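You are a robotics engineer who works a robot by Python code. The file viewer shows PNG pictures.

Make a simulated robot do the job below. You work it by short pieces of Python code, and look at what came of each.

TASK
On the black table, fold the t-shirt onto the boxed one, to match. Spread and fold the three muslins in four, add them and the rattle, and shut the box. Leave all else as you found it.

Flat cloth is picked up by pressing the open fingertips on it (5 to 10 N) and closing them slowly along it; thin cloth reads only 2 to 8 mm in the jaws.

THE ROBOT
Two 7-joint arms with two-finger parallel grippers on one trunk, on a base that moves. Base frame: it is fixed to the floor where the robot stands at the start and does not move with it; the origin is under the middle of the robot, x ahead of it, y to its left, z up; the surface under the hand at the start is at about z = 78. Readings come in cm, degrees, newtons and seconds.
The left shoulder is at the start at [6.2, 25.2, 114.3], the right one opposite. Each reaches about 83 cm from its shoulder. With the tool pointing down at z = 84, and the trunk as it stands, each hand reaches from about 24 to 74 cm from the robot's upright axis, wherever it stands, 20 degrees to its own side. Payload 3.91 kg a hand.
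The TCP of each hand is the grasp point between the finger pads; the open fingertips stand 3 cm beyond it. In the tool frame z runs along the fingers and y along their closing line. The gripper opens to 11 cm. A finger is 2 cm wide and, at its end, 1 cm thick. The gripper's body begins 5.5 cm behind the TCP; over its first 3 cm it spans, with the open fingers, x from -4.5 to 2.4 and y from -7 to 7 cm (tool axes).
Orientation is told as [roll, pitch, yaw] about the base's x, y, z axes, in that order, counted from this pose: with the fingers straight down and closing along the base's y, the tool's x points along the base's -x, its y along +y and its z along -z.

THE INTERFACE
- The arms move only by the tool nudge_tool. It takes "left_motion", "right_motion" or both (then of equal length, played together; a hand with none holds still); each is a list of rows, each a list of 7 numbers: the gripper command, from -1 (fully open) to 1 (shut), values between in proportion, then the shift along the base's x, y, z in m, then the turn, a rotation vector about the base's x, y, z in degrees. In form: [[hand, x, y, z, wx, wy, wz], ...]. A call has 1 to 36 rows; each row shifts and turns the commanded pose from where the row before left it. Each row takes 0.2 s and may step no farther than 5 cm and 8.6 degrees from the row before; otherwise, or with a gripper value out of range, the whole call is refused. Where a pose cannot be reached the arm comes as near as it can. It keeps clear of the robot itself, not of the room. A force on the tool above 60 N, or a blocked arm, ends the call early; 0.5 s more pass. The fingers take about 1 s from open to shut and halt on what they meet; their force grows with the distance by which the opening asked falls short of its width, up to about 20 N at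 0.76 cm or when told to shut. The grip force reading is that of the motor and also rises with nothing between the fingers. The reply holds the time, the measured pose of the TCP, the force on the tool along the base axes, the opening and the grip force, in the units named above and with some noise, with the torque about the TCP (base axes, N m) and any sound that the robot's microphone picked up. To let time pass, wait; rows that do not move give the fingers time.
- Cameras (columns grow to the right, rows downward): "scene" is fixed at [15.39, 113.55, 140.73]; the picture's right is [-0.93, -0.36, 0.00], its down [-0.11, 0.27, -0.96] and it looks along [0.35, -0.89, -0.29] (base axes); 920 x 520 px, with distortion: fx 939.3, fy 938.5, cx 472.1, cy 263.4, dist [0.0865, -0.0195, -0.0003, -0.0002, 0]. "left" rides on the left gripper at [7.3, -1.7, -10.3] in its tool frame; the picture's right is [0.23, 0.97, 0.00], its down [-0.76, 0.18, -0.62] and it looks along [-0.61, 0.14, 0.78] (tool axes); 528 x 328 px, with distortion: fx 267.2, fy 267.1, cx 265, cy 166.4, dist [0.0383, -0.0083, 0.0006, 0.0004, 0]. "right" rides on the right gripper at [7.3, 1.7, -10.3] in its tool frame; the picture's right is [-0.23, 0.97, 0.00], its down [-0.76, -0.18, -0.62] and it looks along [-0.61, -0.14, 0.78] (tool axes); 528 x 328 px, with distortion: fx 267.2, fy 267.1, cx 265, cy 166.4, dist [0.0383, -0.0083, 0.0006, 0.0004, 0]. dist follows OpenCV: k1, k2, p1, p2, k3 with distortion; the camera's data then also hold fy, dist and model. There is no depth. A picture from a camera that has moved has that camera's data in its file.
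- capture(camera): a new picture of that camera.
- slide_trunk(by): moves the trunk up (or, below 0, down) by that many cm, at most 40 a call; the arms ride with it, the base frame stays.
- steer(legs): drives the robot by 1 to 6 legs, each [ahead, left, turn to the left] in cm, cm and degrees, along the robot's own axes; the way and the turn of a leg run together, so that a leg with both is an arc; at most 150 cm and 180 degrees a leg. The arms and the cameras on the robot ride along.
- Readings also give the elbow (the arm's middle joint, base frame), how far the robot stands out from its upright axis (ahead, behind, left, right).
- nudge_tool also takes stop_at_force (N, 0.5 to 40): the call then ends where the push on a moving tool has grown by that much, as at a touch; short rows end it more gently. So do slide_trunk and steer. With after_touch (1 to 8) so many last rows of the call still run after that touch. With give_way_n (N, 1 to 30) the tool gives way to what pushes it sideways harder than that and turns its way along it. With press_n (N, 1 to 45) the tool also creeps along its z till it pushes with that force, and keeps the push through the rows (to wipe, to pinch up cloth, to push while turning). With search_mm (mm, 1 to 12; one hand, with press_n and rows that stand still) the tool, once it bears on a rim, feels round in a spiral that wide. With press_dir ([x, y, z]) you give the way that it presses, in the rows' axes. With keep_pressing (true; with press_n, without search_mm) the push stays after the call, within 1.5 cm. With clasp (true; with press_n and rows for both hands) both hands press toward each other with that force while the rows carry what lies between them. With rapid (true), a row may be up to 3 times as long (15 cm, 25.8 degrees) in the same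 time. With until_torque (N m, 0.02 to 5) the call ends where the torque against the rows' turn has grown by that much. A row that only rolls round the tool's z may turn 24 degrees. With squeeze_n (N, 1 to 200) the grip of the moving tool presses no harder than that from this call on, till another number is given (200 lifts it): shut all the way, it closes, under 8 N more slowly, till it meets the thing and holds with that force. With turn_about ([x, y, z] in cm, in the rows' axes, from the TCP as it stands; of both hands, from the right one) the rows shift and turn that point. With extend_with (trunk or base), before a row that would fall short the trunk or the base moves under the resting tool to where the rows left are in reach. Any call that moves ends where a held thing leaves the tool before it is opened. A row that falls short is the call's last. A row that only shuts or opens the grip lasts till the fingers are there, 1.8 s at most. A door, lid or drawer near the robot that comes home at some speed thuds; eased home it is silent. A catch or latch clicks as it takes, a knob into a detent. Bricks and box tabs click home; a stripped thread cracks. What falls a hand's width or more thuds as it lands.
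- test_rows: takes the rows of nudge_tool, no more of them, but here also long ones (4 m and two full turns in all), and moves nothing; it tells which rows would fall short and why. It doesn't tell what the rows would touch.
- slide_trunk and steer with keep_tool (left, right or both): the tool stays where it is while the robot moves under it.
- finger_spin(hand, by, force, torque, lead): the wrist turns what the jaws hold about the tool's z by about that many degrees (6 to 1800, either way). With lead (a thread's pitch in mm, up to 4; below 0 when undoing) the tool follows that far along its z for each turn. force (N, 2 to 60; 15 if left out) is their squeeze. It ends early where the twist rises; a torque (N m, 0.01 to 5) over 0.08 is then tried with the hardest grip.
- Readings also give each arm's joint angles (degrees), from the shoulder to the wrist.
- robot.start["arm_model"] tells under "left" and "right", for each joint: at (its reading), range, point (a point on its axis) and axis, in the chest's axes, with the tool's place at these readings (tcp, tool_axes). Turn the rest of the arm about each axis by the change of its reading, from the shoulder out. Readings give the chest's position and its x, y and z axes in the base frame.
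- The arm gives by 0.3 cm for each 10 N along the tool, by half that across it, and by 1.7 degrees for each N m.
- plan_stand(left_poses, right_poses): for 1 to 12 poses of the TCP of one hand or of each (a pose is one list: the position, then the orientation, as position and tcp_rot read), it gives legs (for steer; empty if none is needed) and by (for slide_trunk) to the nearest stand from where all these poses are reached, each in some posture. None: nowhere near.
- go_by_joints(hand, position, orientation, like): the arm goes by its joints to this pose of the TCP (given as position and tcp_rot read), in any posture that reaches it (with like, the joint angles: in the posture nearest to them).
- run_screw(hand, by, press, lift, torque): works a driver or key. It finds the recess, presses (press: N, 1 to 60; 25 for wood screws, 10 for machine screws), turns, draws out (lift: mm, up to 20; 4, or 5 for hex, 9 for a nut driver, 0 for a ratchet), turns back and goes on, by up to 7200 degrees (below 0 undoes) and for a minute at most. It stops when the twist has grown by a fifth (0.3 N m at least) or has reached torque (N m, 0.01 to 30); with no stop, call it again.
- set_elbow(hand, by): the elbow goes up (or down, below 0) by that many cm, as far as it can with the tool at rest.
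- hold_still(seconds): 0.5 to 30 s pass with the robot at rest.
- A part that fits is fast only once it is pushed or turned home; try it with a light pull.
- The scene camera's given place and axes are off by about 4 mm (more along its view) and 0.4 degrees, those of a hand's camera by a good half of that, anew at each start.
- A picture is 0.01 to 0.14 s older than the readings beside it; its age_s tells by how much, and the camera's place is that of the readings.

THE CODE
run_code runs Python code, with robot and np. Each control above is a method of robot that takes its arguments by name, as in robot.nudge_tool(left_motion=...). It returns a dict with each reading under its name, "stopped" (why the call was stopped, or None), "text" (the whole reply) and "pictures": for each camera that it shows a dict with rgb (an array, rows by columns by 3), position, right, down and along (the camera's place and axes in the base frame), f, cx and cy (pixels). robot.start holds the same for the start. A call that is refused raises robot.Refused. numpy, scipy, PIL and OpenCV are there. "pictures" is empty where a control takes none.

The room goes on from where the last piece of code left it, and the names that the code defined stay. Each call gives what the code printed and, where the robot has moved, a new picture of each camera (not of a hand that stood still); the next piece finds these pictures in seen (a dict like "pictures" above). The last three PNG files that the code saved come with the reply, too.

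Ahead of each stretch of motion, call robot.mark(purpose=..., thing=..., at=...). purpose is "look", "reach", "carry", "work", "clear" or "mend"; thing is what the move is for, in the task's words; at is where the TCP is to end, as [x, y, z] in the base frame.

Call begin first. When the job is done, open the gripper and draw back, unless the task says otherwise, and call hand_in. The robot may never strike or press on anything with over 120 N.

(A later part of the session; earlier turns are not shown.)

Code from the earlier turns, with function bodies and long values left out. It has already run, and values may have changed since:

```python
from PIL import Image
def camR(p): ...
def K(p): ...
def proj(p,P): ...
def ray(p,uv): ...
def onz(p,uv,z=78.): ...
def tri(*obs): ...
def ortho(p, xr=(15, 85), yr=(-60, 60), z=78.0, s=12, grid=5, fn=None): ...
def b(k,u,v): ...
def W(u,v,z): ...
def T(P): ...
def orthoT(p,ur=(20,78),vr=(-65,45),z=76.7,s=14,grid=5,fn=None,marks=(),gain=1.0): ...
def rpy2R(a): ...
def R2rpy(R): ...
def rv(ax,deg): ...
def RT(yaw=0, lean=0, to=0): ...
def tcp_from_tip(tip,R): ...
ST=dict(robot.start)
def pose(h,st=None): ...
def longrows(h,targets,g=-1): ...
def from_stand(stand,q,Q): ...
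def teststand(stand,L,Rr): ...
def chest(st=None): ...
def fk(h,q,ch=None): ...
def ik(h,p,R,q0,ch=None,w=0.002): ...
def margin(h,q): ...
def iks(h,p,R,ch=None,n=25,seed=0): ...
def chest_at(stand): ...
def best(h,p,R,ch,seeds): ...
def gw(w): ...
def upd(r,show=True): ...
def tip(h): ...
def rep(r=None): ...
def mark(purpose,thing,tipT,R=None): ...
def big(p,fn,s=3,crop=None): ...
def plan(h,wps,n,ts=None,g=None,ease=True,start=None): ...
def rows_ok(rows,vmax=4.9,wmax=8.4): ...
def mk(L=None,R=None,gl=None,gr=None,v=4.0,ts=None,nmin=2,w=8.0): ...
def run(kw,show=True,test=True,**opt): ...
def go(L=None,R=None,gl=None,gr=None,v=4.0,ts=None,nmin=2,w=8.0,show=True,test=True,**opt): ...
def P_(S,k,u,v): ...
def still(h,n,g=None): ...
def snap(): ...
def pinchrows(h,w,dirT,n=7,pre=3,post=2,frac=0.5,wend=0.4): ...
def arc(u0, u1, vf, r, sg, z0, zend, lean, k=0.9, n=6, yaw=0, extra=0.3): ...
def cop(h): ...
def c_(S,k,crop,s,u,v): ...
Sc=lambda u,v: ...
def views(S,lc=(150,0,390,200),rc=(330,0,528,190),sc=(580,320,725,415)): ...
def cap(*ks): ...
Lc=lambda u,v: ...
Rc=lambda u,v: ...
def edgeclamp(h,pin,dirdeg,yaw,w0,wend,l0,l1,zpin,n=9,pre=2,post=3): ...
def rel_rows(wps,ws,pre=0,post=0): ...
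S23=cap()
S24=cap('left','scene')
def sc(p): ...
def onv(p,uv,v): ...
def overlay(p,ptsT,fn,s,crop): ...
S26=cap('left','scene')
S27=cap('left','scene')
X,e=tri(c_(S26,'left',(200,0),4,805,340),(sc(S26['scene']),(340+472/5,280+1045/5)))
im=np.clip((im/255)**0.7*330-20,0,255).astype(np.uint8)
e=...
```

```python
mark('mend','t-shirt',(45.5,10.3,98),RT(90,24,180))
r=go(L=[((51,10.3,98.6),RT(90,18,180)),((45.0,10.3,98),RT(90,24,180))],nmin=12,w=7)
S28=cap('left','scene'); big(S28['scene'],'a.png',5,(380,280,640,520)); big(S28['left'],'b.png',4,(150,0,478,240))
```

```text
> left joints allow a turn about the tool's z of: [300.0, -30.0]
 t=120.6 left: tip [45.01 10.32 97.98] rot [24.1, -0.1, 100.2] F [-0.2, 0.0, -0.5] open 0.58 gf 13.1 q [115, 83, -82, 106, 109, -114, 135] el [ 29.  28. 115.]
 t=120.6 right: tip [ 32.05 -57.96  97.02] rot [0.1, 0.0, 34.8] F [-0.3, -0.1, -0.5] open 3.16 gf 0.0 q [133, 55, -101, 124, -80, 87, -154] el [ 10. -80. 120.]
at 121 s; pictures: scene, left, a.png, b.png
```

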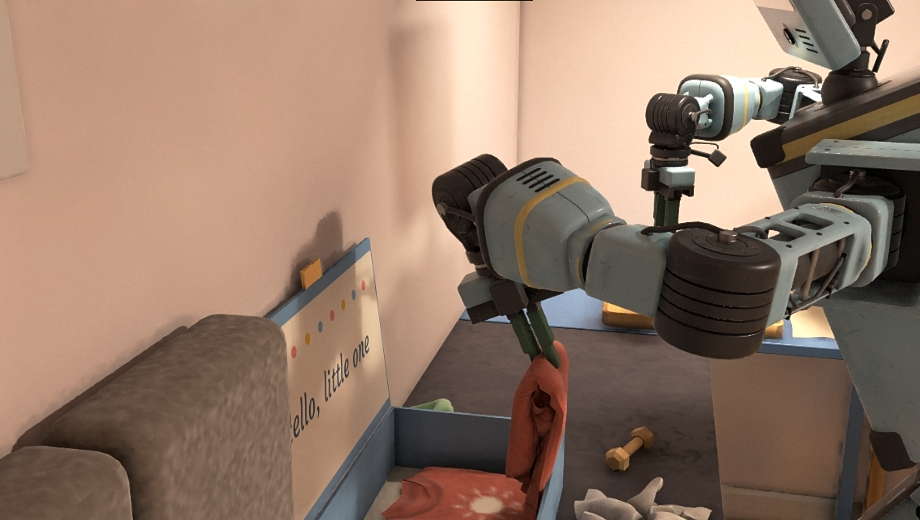

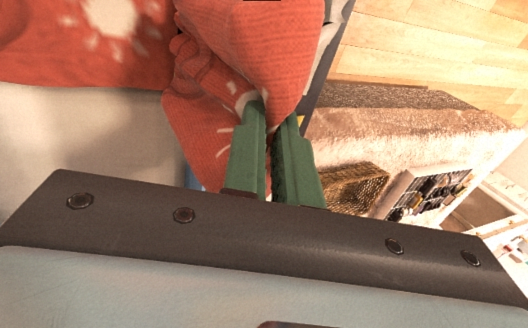

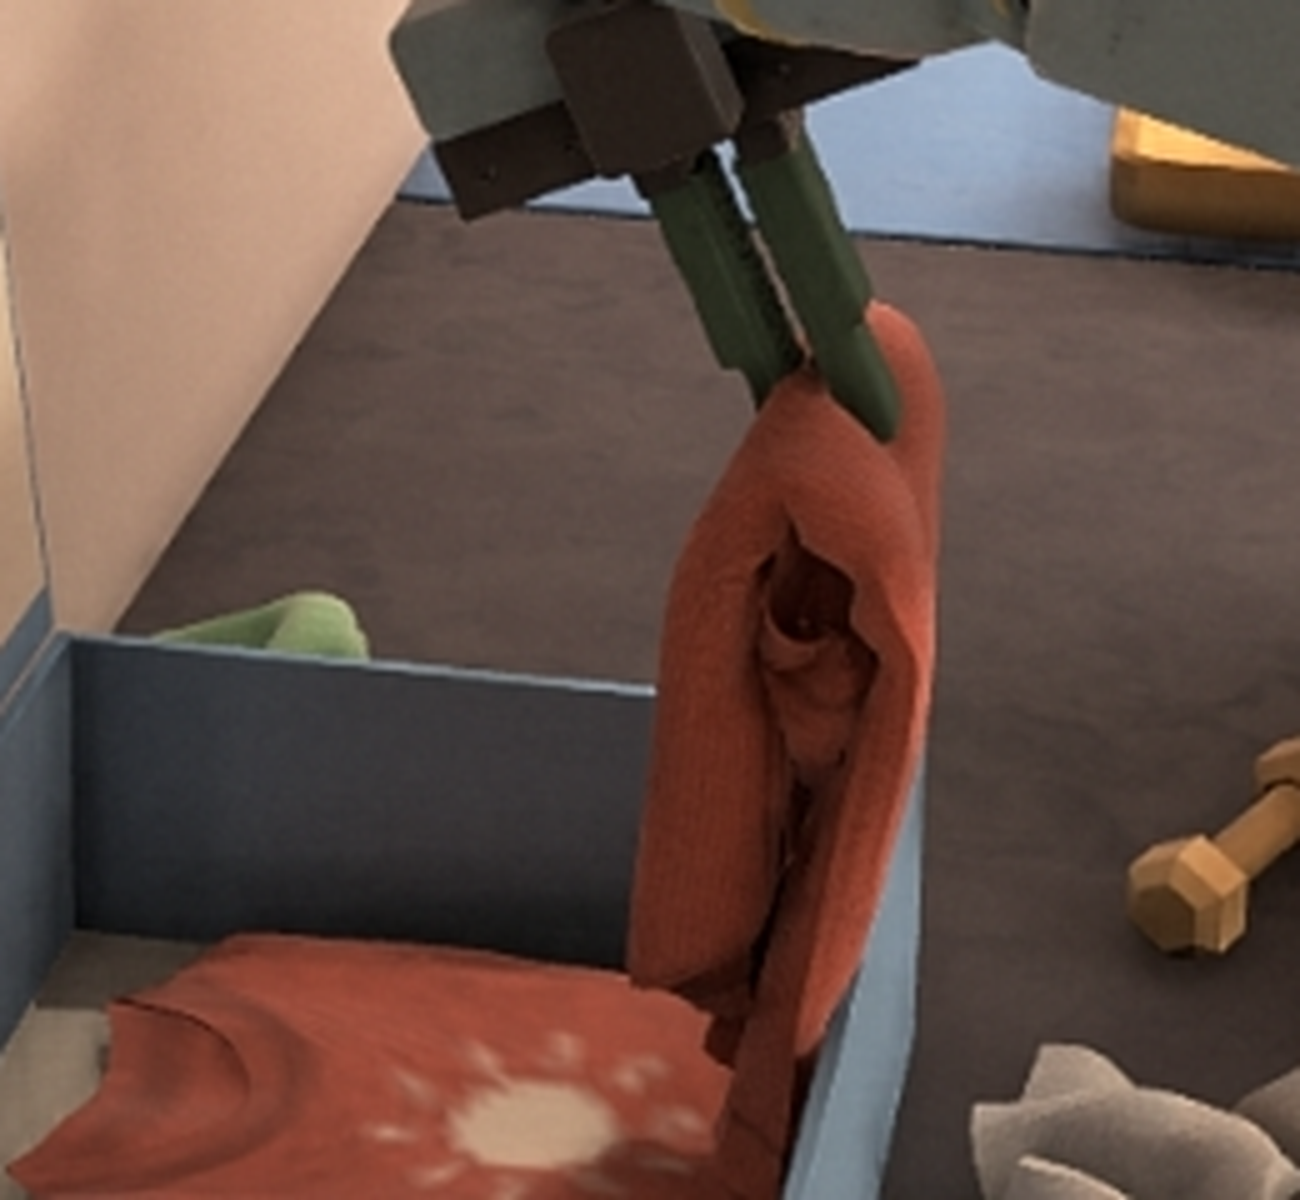

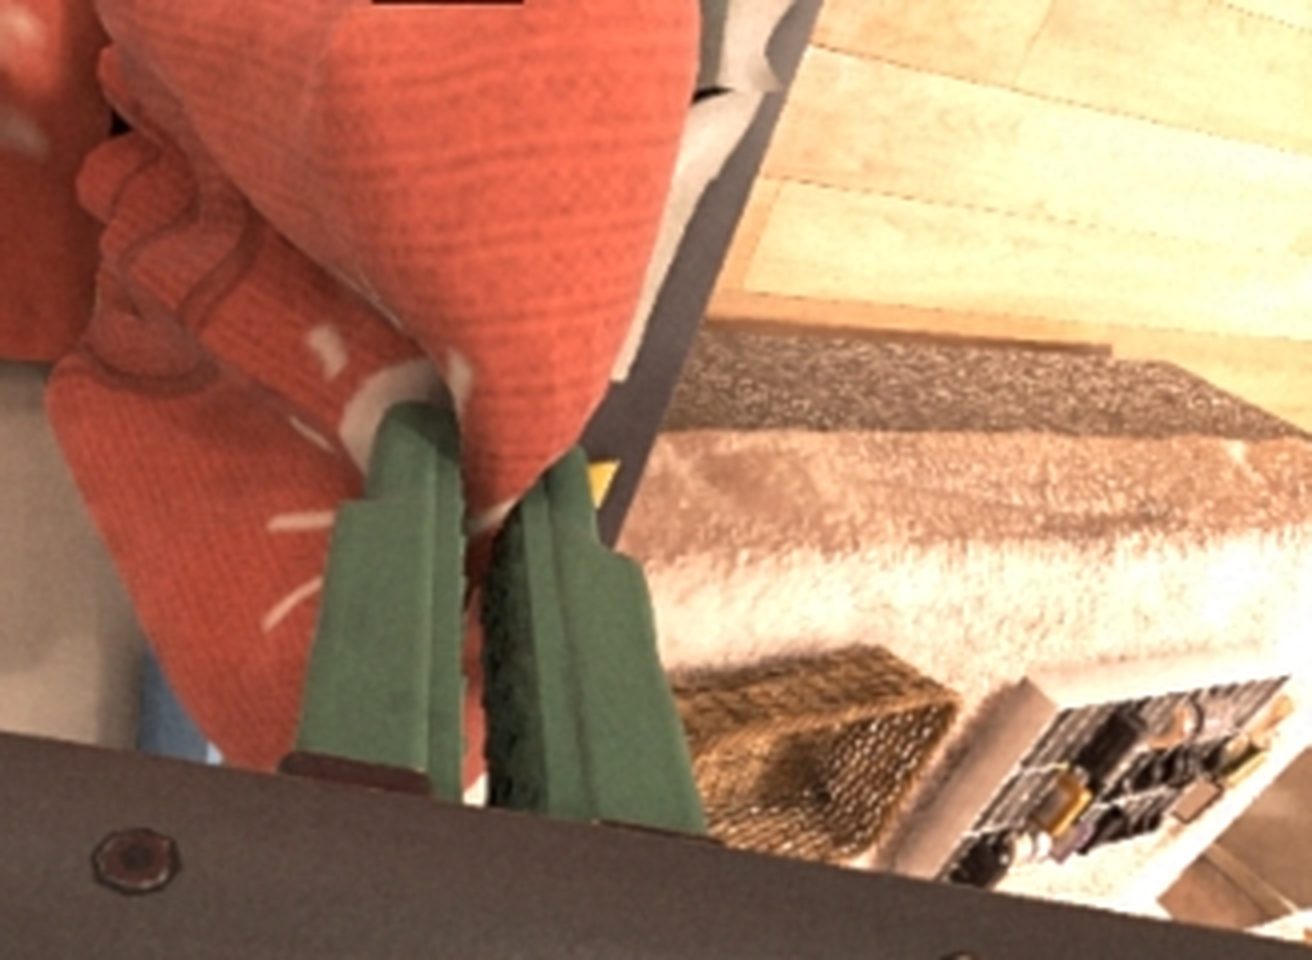

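```python
mark('carry','t-shirt',(62,10.3,98),RT(90,6,0))
r=go(L=[((53,10.3,98.6),RT(90,6,180)),((62,10.3,98.3),RT(90,5,0))],nmin=16,w=7)
S29=cap('left','scene'); big(S29['scene'],'a.png',5,(340,280,600,520)); big(S29['left'],'b.png',4,(150,0,478,240))
print([T(onz(sc(S29['scene']),uv,82.2)).round(1).tolist() for uv in [(430,505),(430,515)]])
```

```text
> left joints allow a turn about the tool's z of: [290.0, -40.0]
 t=124.2 left: tip [61.97 10.32 98.27] rot [-4.7, -0.4, 99.7] F [-0.5, -0.1, -0.5] open 0.56 gf 12.8 q [116, 73, -80, 90, 87, -96, 124] el [ 34.  25. 115.]
 t=124.2 right: tip [ 32.05 -57.95  97.02] rot [0.1, 0.0, 34.8] F [-0.4, -0.1, -0.5] open 3.16 gf 0.0 q [133, 55, -101, 124, -80, 87, -154] el [ 10. -80. 120.]
[[57.9, 15.4, 82.2], [57.4, 17.4, 82.2]]
at 125 s; pictures: scene, left, a.png, b.png
```

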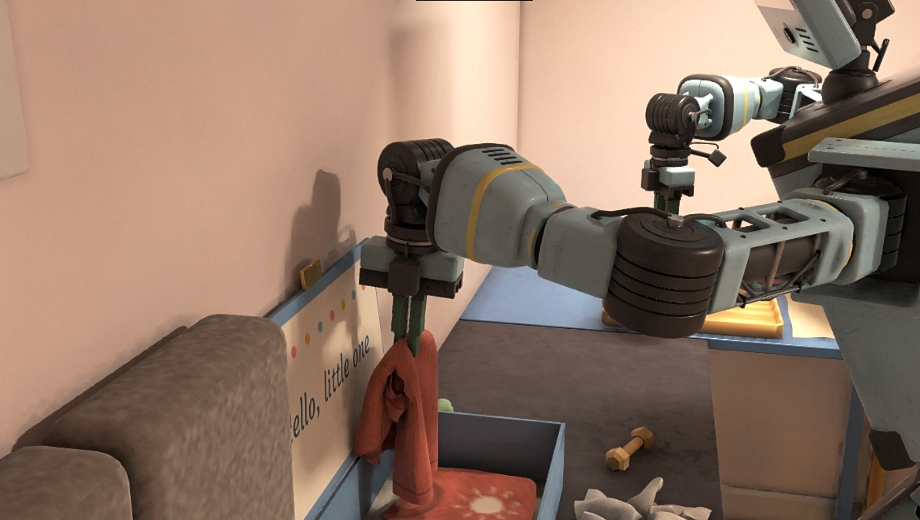

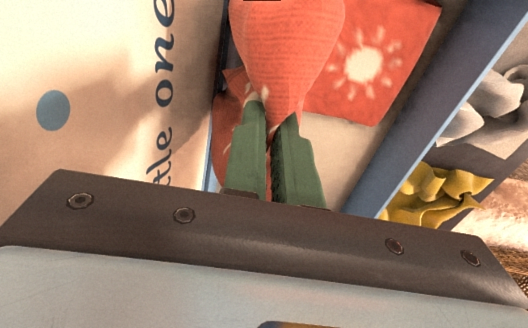

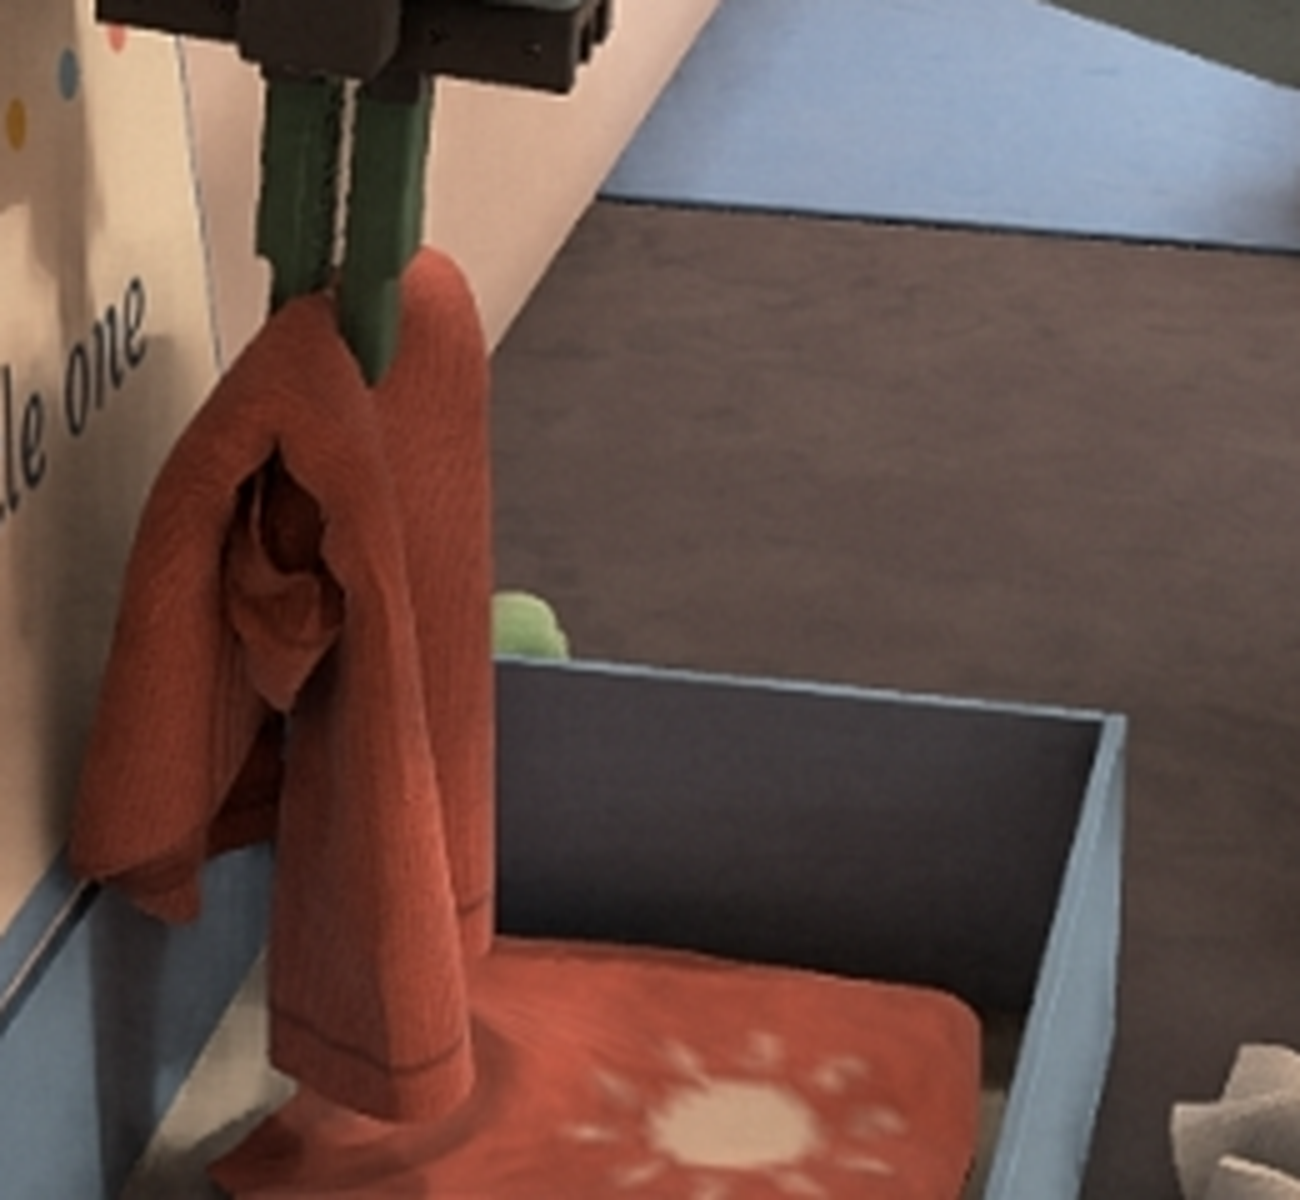

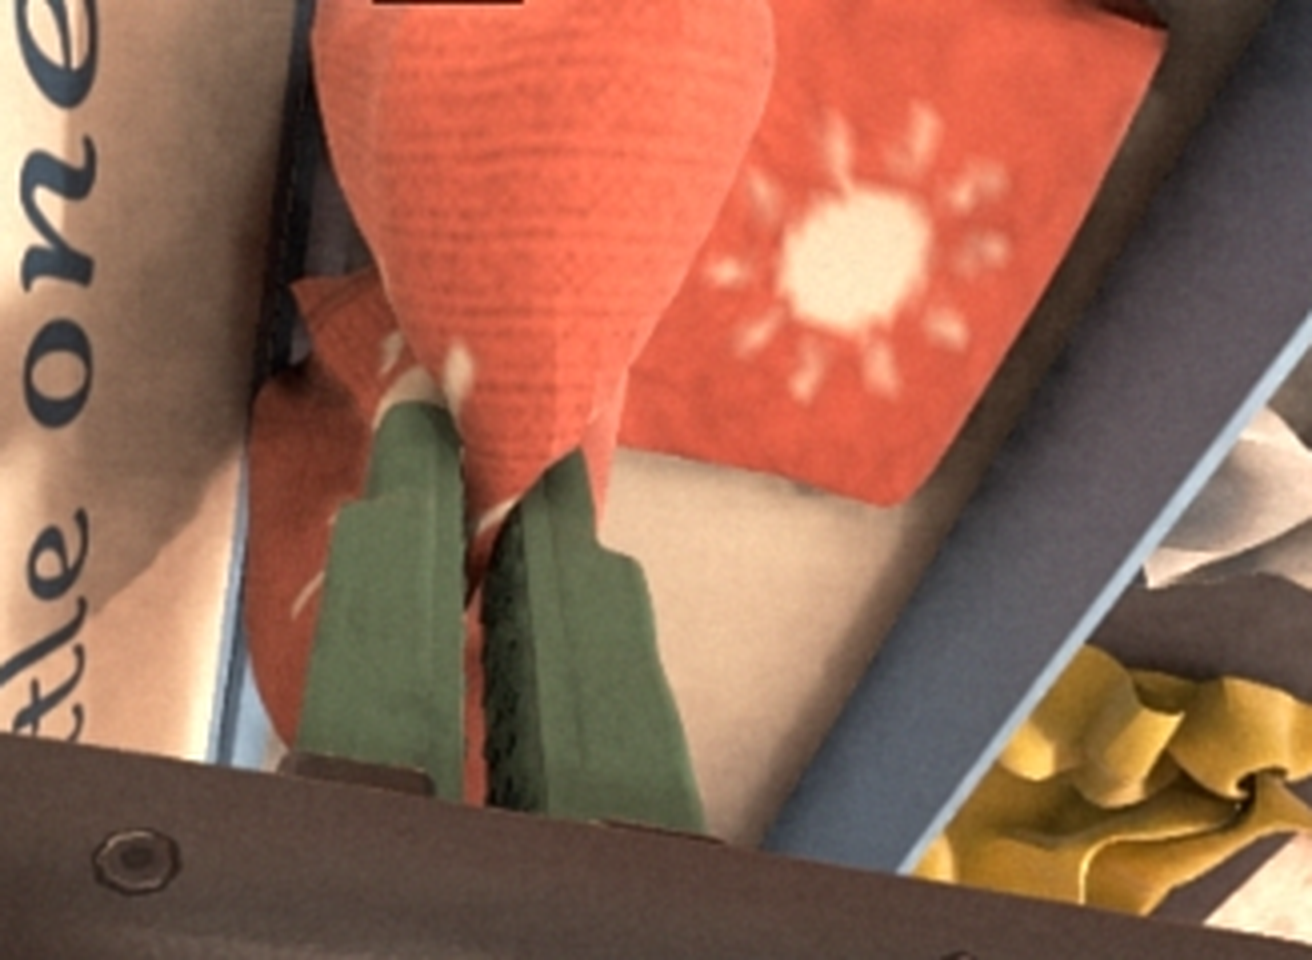

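```python
L=[((62.4,10.3,96.9),RT(90,7,0)),((59,10.3,95.9),RT(90,8,0)),((54.5,10.3,94.5),RT(90,9,0)),((50.3,10.3,91.9),RT(90,10,0)),((47.9,10.3,88.4),RT(90,10,0)),((47.8,10.3,85),RT(90,8,0))]
r=go(L=L,nmin=20)
S30=cap('left','scene'); big(S30['scene'],'a.png',5,(340,340,600,520)); big(S30['left'],'b.png',3,(0,0,528,240))
```

```text
> left joints allow a turn about the tool's z of: [310.0, -30.0]
 t=130.5 left: tip [47.82 10.32 84.99] rot [-8.4, 0.2, 100.1] F [-0.3, -0.2, 0.0] open 0.56 gf 13.4 q [104, 95, -93, 125, 76, -72, 140] el [ 22.  31. 114.]
 t=130.5 right: tip [ 32.03 -57.95  97.03] rot [0.1, 0.0, 34.8] F [-0.3, -0.2, -0.3] open 3.16 gf 0.0 q [133, 55, -100, 124, -80, 88, -154] el [ 10. -80. 120.]
at 130 s; pictures: scene, left, a.png, b.png
```

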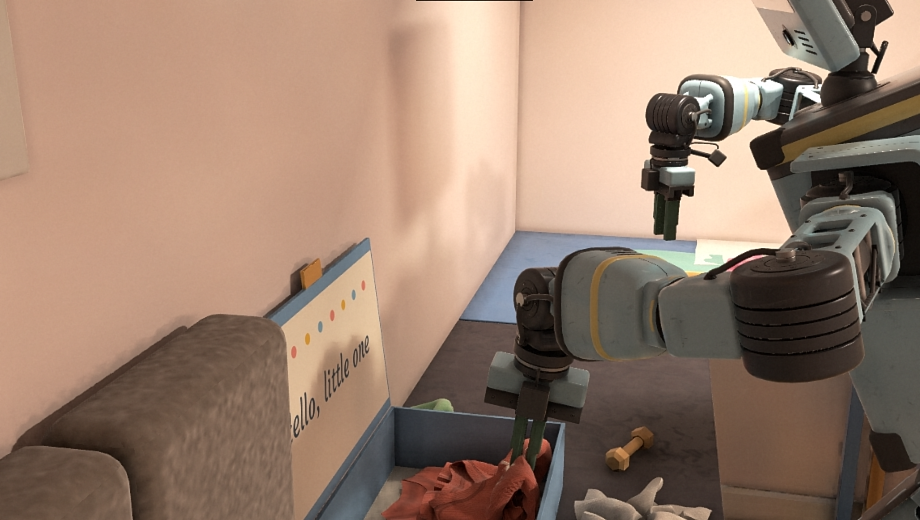

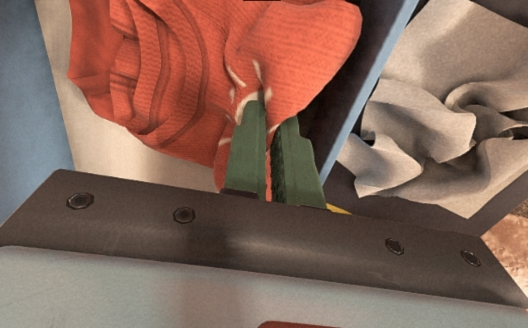

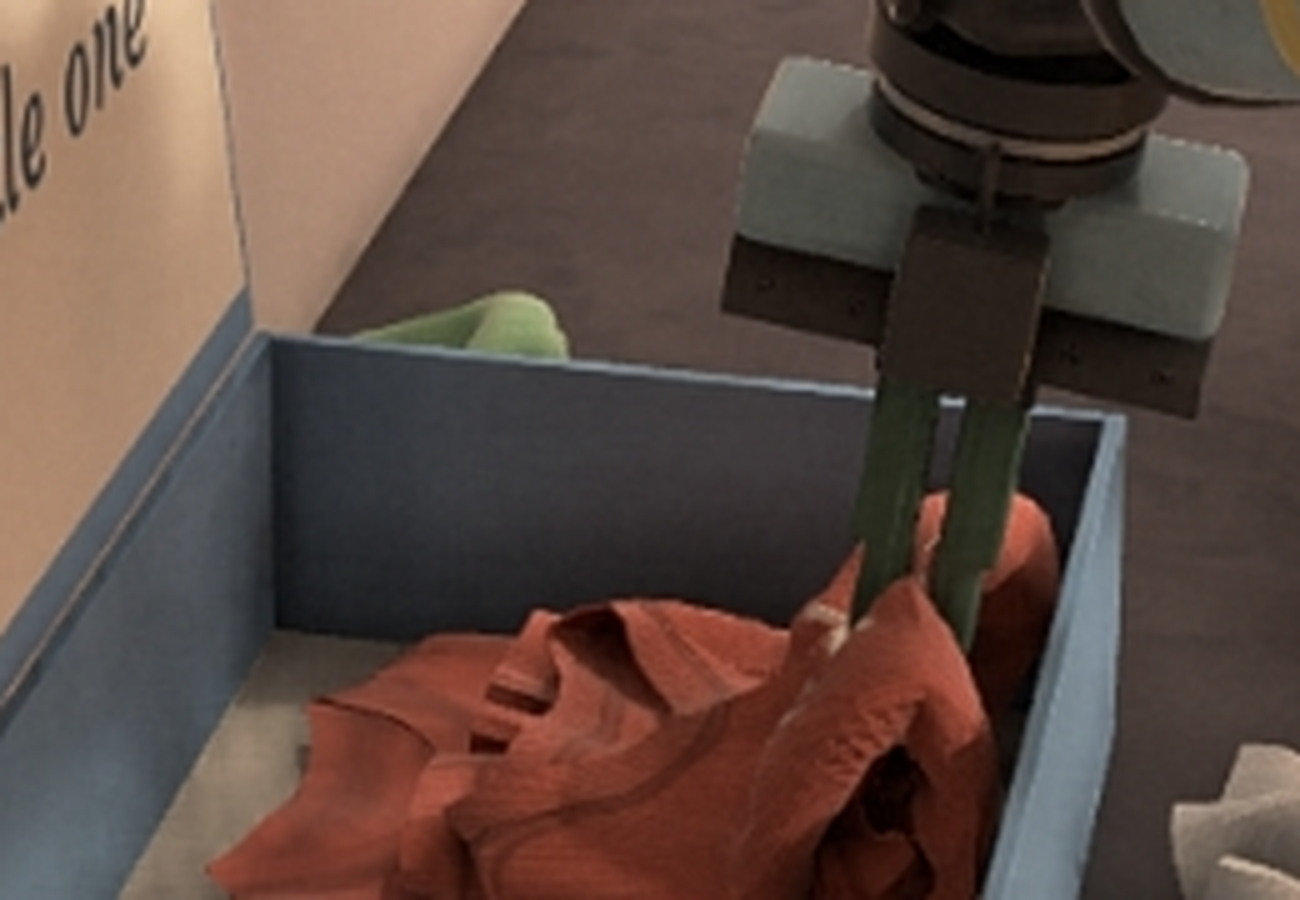

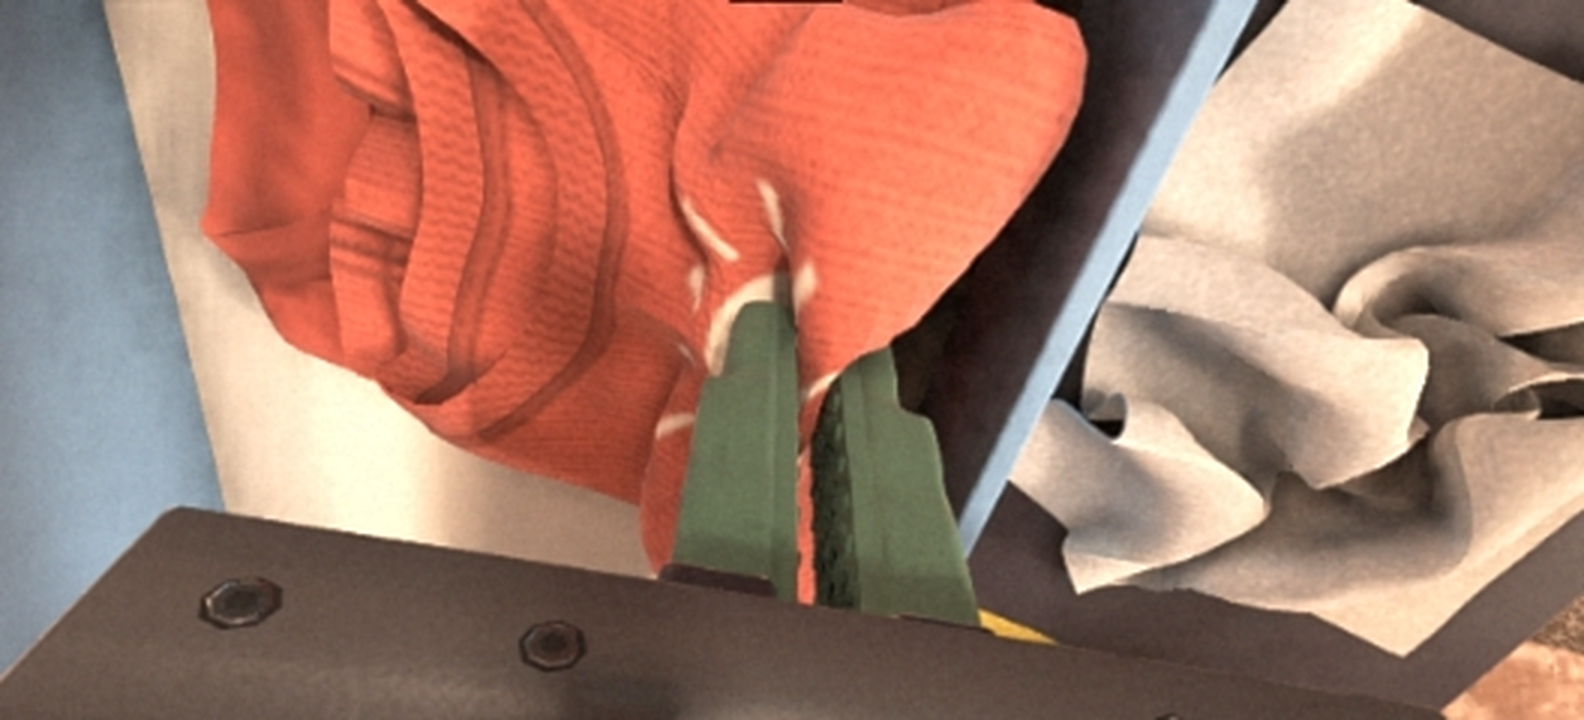

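```python
mark('carry','t-shirt',(50.7,10.2,81.7),RT(90,9,0))
L=[((48.2,10.25,82.6),RT(90,9,0)),((50.6,10.2,81.9),RT(90,9,0))]
r=go(L=L,nmin=10)
S31=cap('left','scene'); big(S31['scene'],'a.png',5,(340,340,600,520)); orthoT(S31['left'],ur=(42,68),vr=(0,24),z=80.6,s=36,grid=2,fn='b.png')
```

```text
> left joints allow a turn about the tool's z of: [310.0, -30.0]
 t=132.8 left: tip [50.53 10.21 82.1 ] rot [-8.8, 0.1, 100.1] F [-2.3, -0.5, 2.8] open 0.56 gf 13.0 q [101, 90, -94, 119, 74, -67, 139] el [ 25.  30. 113.]
 t=132.8 right: tip [ 32.01 -57.96  97.03] rot [0.1, 0.0, 34.8] F [-0.4, -0.2, -0.3] open 3.16 gf 0.1 q [133, 55, -100, 124, -80, 88, -154] el [ 10. -80. 120.]
at 133 s; pictures: scene, left, a.png, b.png
```

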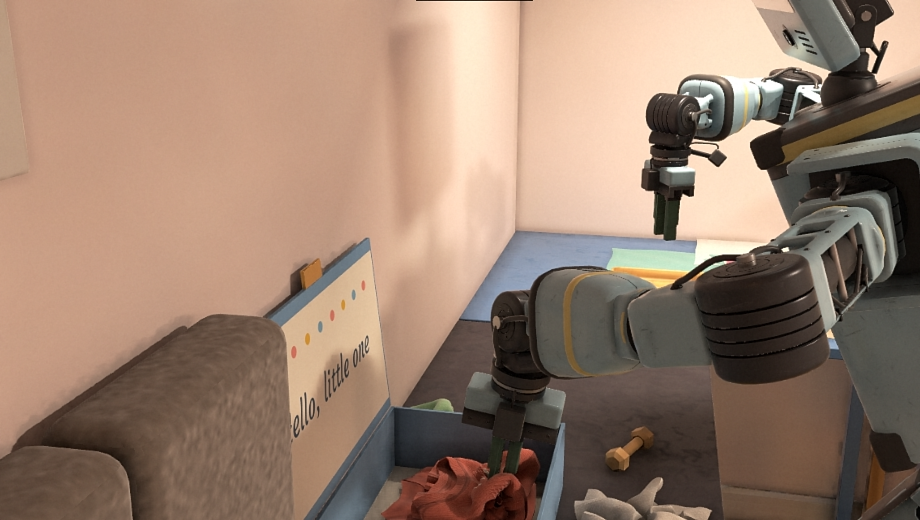

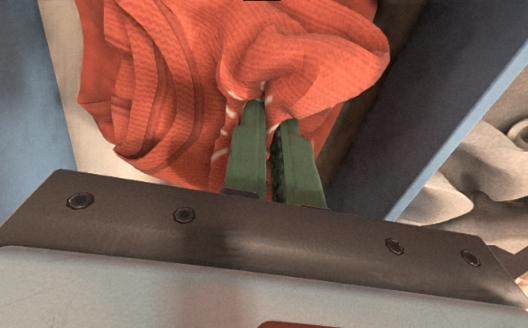

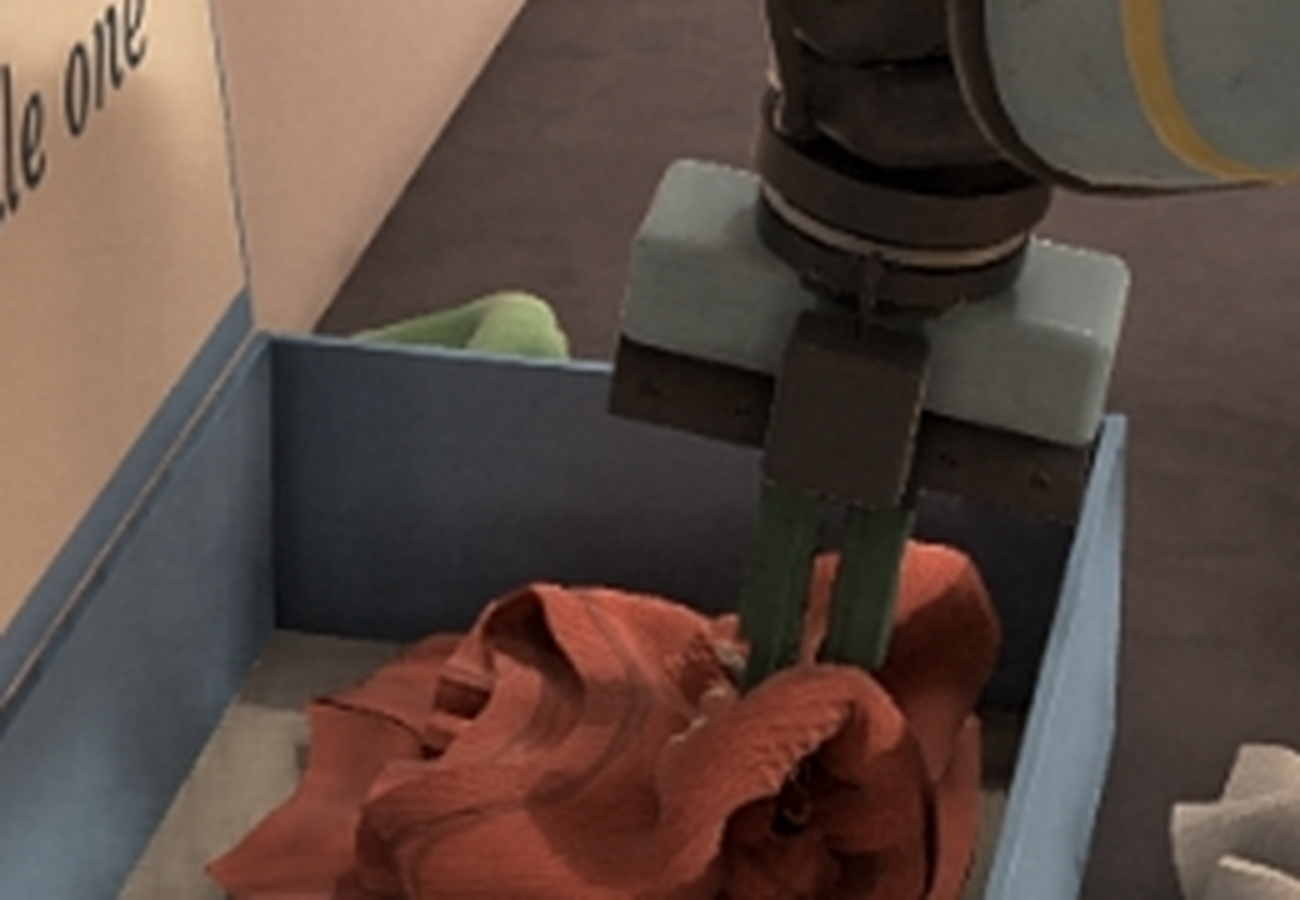

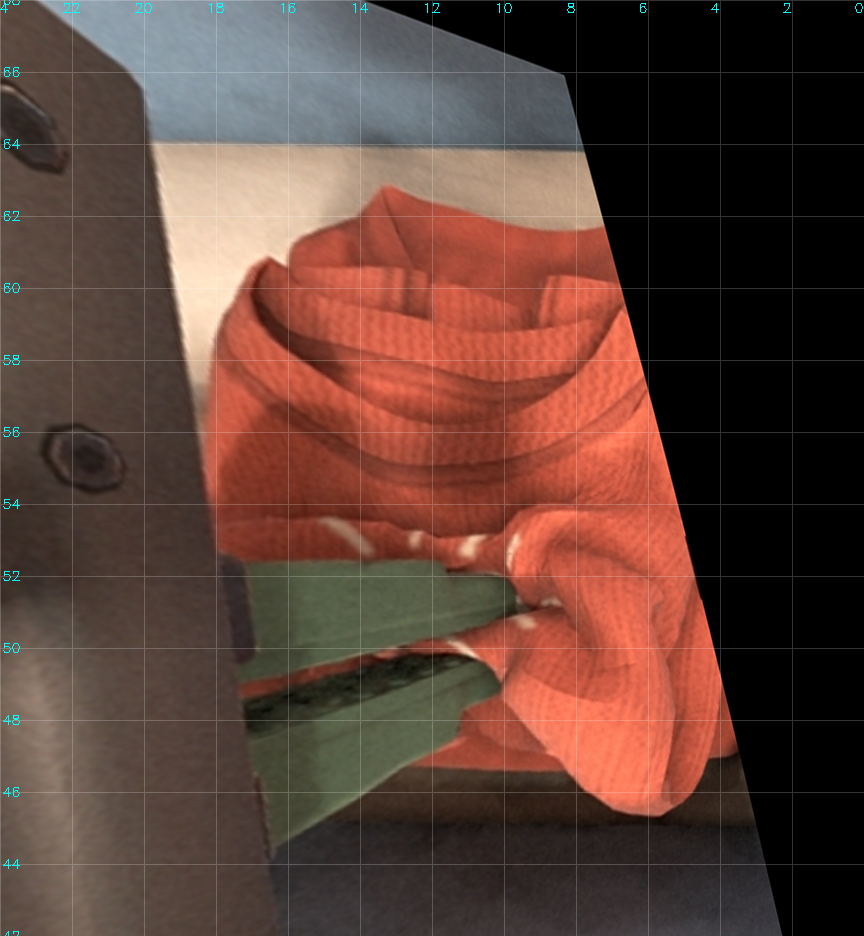

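```python
mark('mend','t-shirt',(50.3,10.1,86),RT(90,38,0))
r=go(L=[((48.8,10.15,84.5),RT(90,16,0)),((47.3,10.1,87.3),RT(90,38,0))],nmin=8,w=7,show=False)
S32a=cap('left','scene'); big(S32a['scene'],'c.png',5,(340,340,600,520))
r=go(L=[((50.6,10.0,86.3),RT(90,42,0))],nmin=6)
S32=cap('left','scene'); big(S32['scene'],'a.png',5,(340,340,600,520)); orthoT(S32['left'],ur=(42,68),vr=(0,24),z=80.2,s=36,grid=2,fn='b.png')
```

```text
> left joints allow a turn about the tool's z of: [360.0, -10.0]
 t=136.3 left: tip [50.62 10.06 86.27] rot [-42.0, 0.5, 99.9] F [0.1, -0.2, 0.0] open 0.54 gf 12.2 q [104, 104, -107, 138, 25, -51, 168] el [ 17.  32. 114.]
 t=136.3 right: tip [ 32.03 -57.95  97.03] rot [0.1, 0.0, 34.8] F [-0.4, -0.2, -0.3] open 3.16 gf 0.1 q [133, 55, -101, 124, -80, 87, -154] el [ 10. -80. 120.]
at 136 s; pictures: scene, left, c.png, a.png, b.png
```

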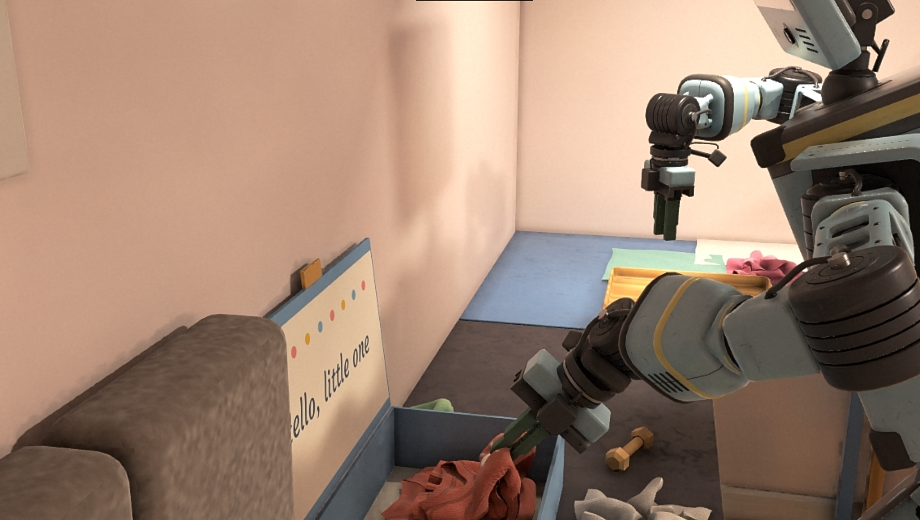

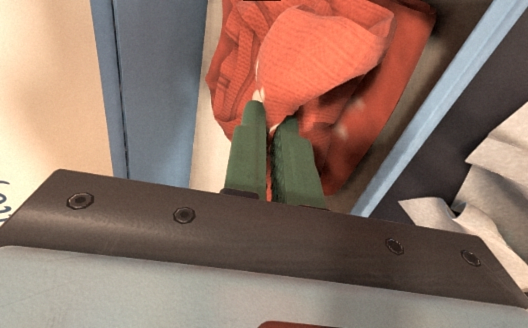

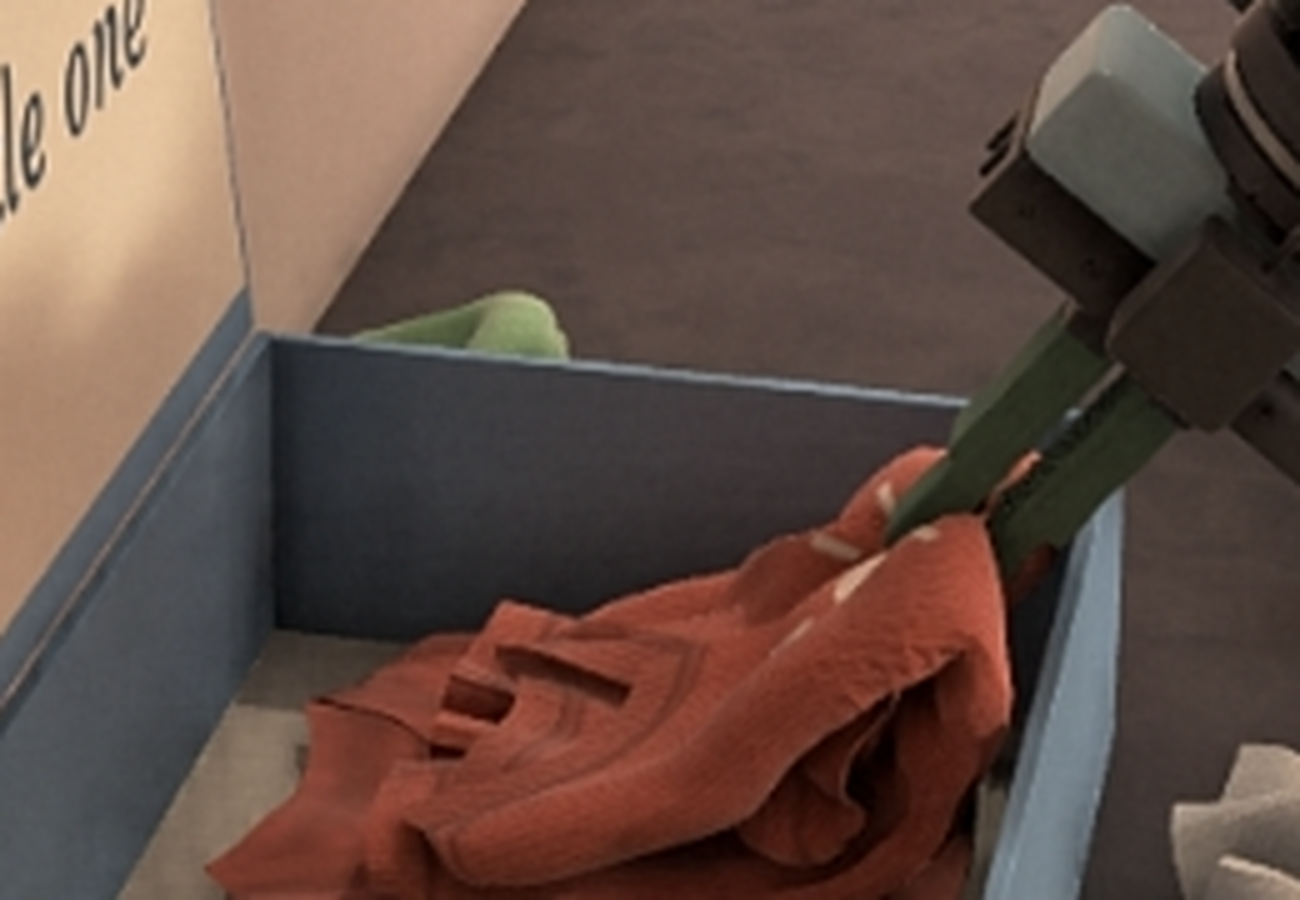

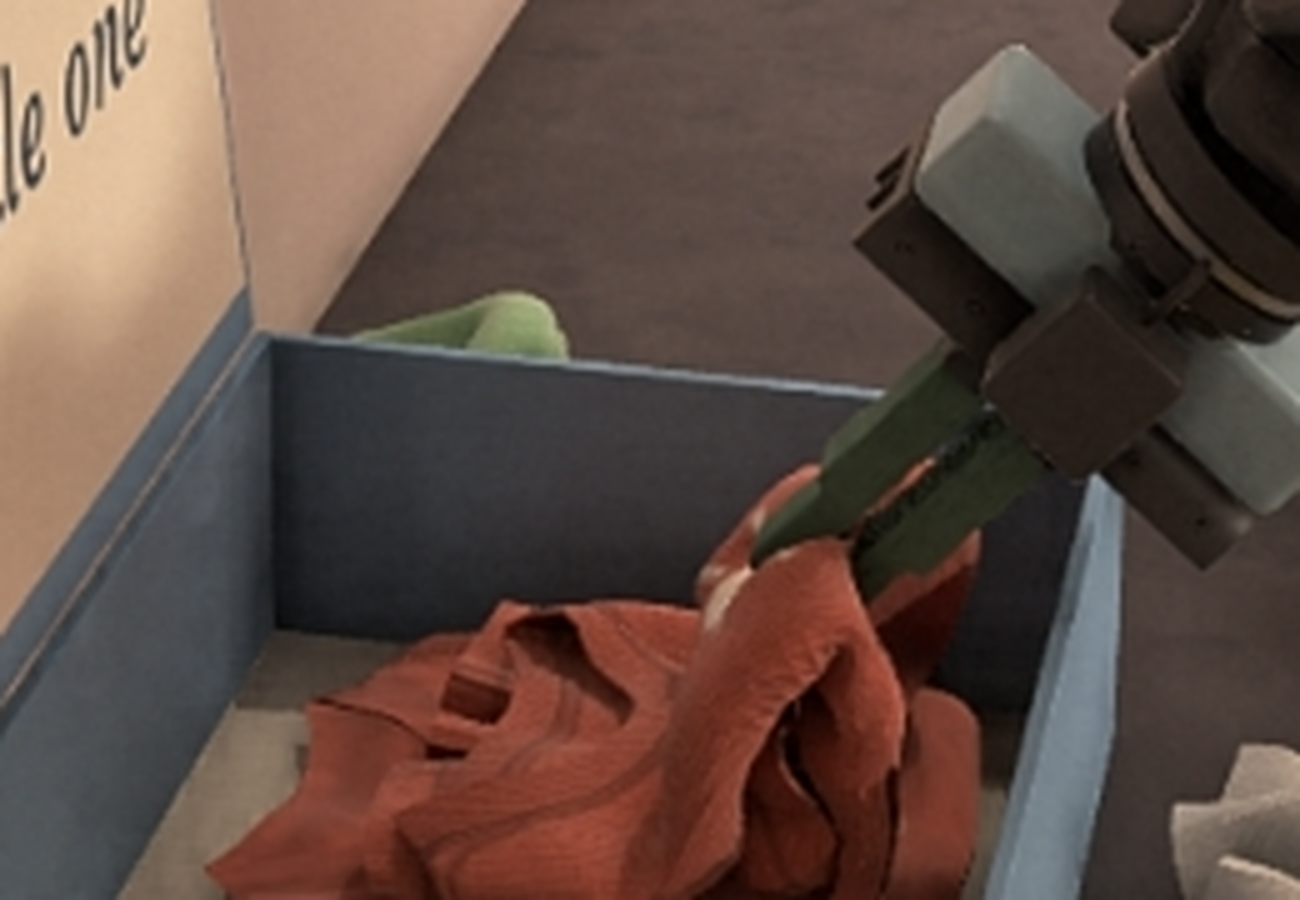

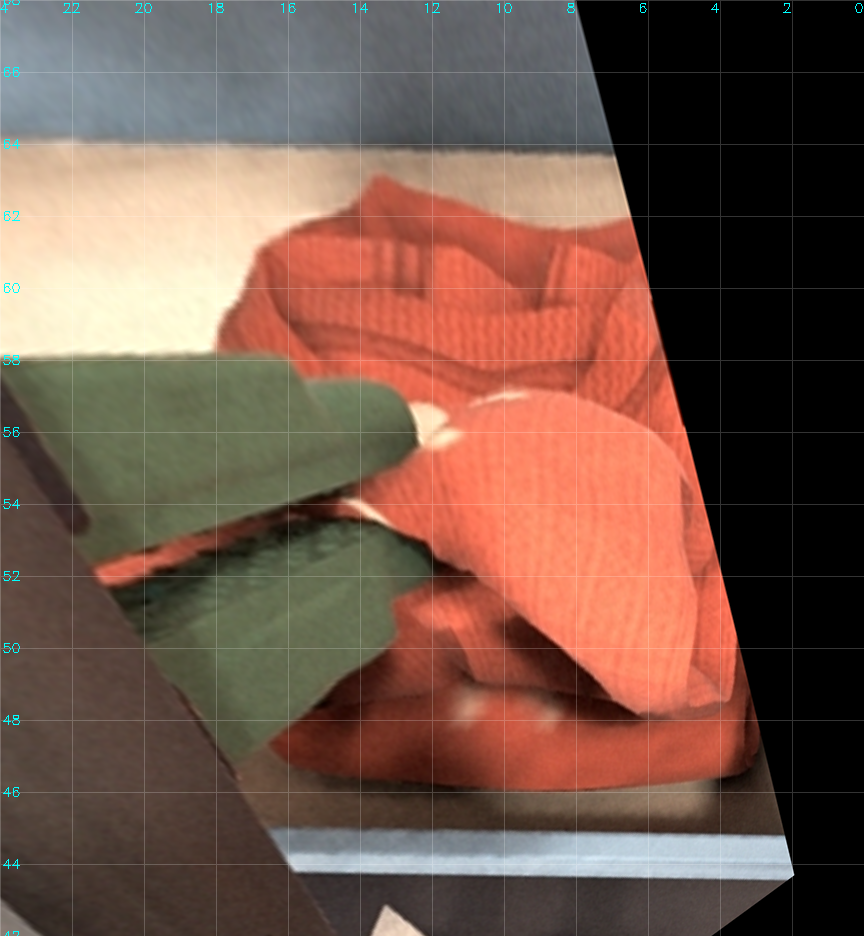

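```python
mark('carry','t-shirt',(48.4,10.1,82.3),RT(90,8,0))
r=go(L=[((48.3,10.1,85.5),RT(90,22,0)),((48.3,10.1,82.4),RT(90,8,0))],nmin=8,w=7,show=False)
mark('clear','t-shirt',(53,10.1,95),RT(0,5,0))
L=[((48.8,10.1,82.6),RT(90,7,0)),((49.2,10.1,88),RT(90,5,0)),((50,10.1,93),RT(65,5,0)),((52,10.1,94),RT(0,5,0))]
r=go(L=L,ts=[0.16,0.36,0.58,1],nmin=20,gl=[(0,0.6),(0.05,0.6),(0.2,2.2),(0.5,2.2),(0.9,7),(1,7)])
S33=cap('left','scene'); big(S33['scene'],'a.png',5,(340,340,600,520)); orthoT(S33['left'],ur=(42,68),vr=(-2,24),z=81.2,s=36,grid=2,fn='b.png')
```

```text
> left joints allow a turn about the tool's z of: [210.0, -120.0]
 t=143.1 left: tip [52.01 10.16 93.98] rot [0.0, -5.1, 9.9] F [-0.1, 0.0, 0.0] open 6.99 gf 0.0 q [106, 88, -77, 116, 88, -89, 44] el [ 26.  29. 114.]
 t=143.1 right: tip [ 32.04 -57.95  97.03] rot [0.1, 0.0, 34.8] F [-0.3, -0.1, -0.4] open 3.16 gf 0.0 q [133, 55, -101, 124, -80, 87, -154] el [ 10. -80. 120.]
at 143 s; pictures: scene, left, a.png, b.png
```

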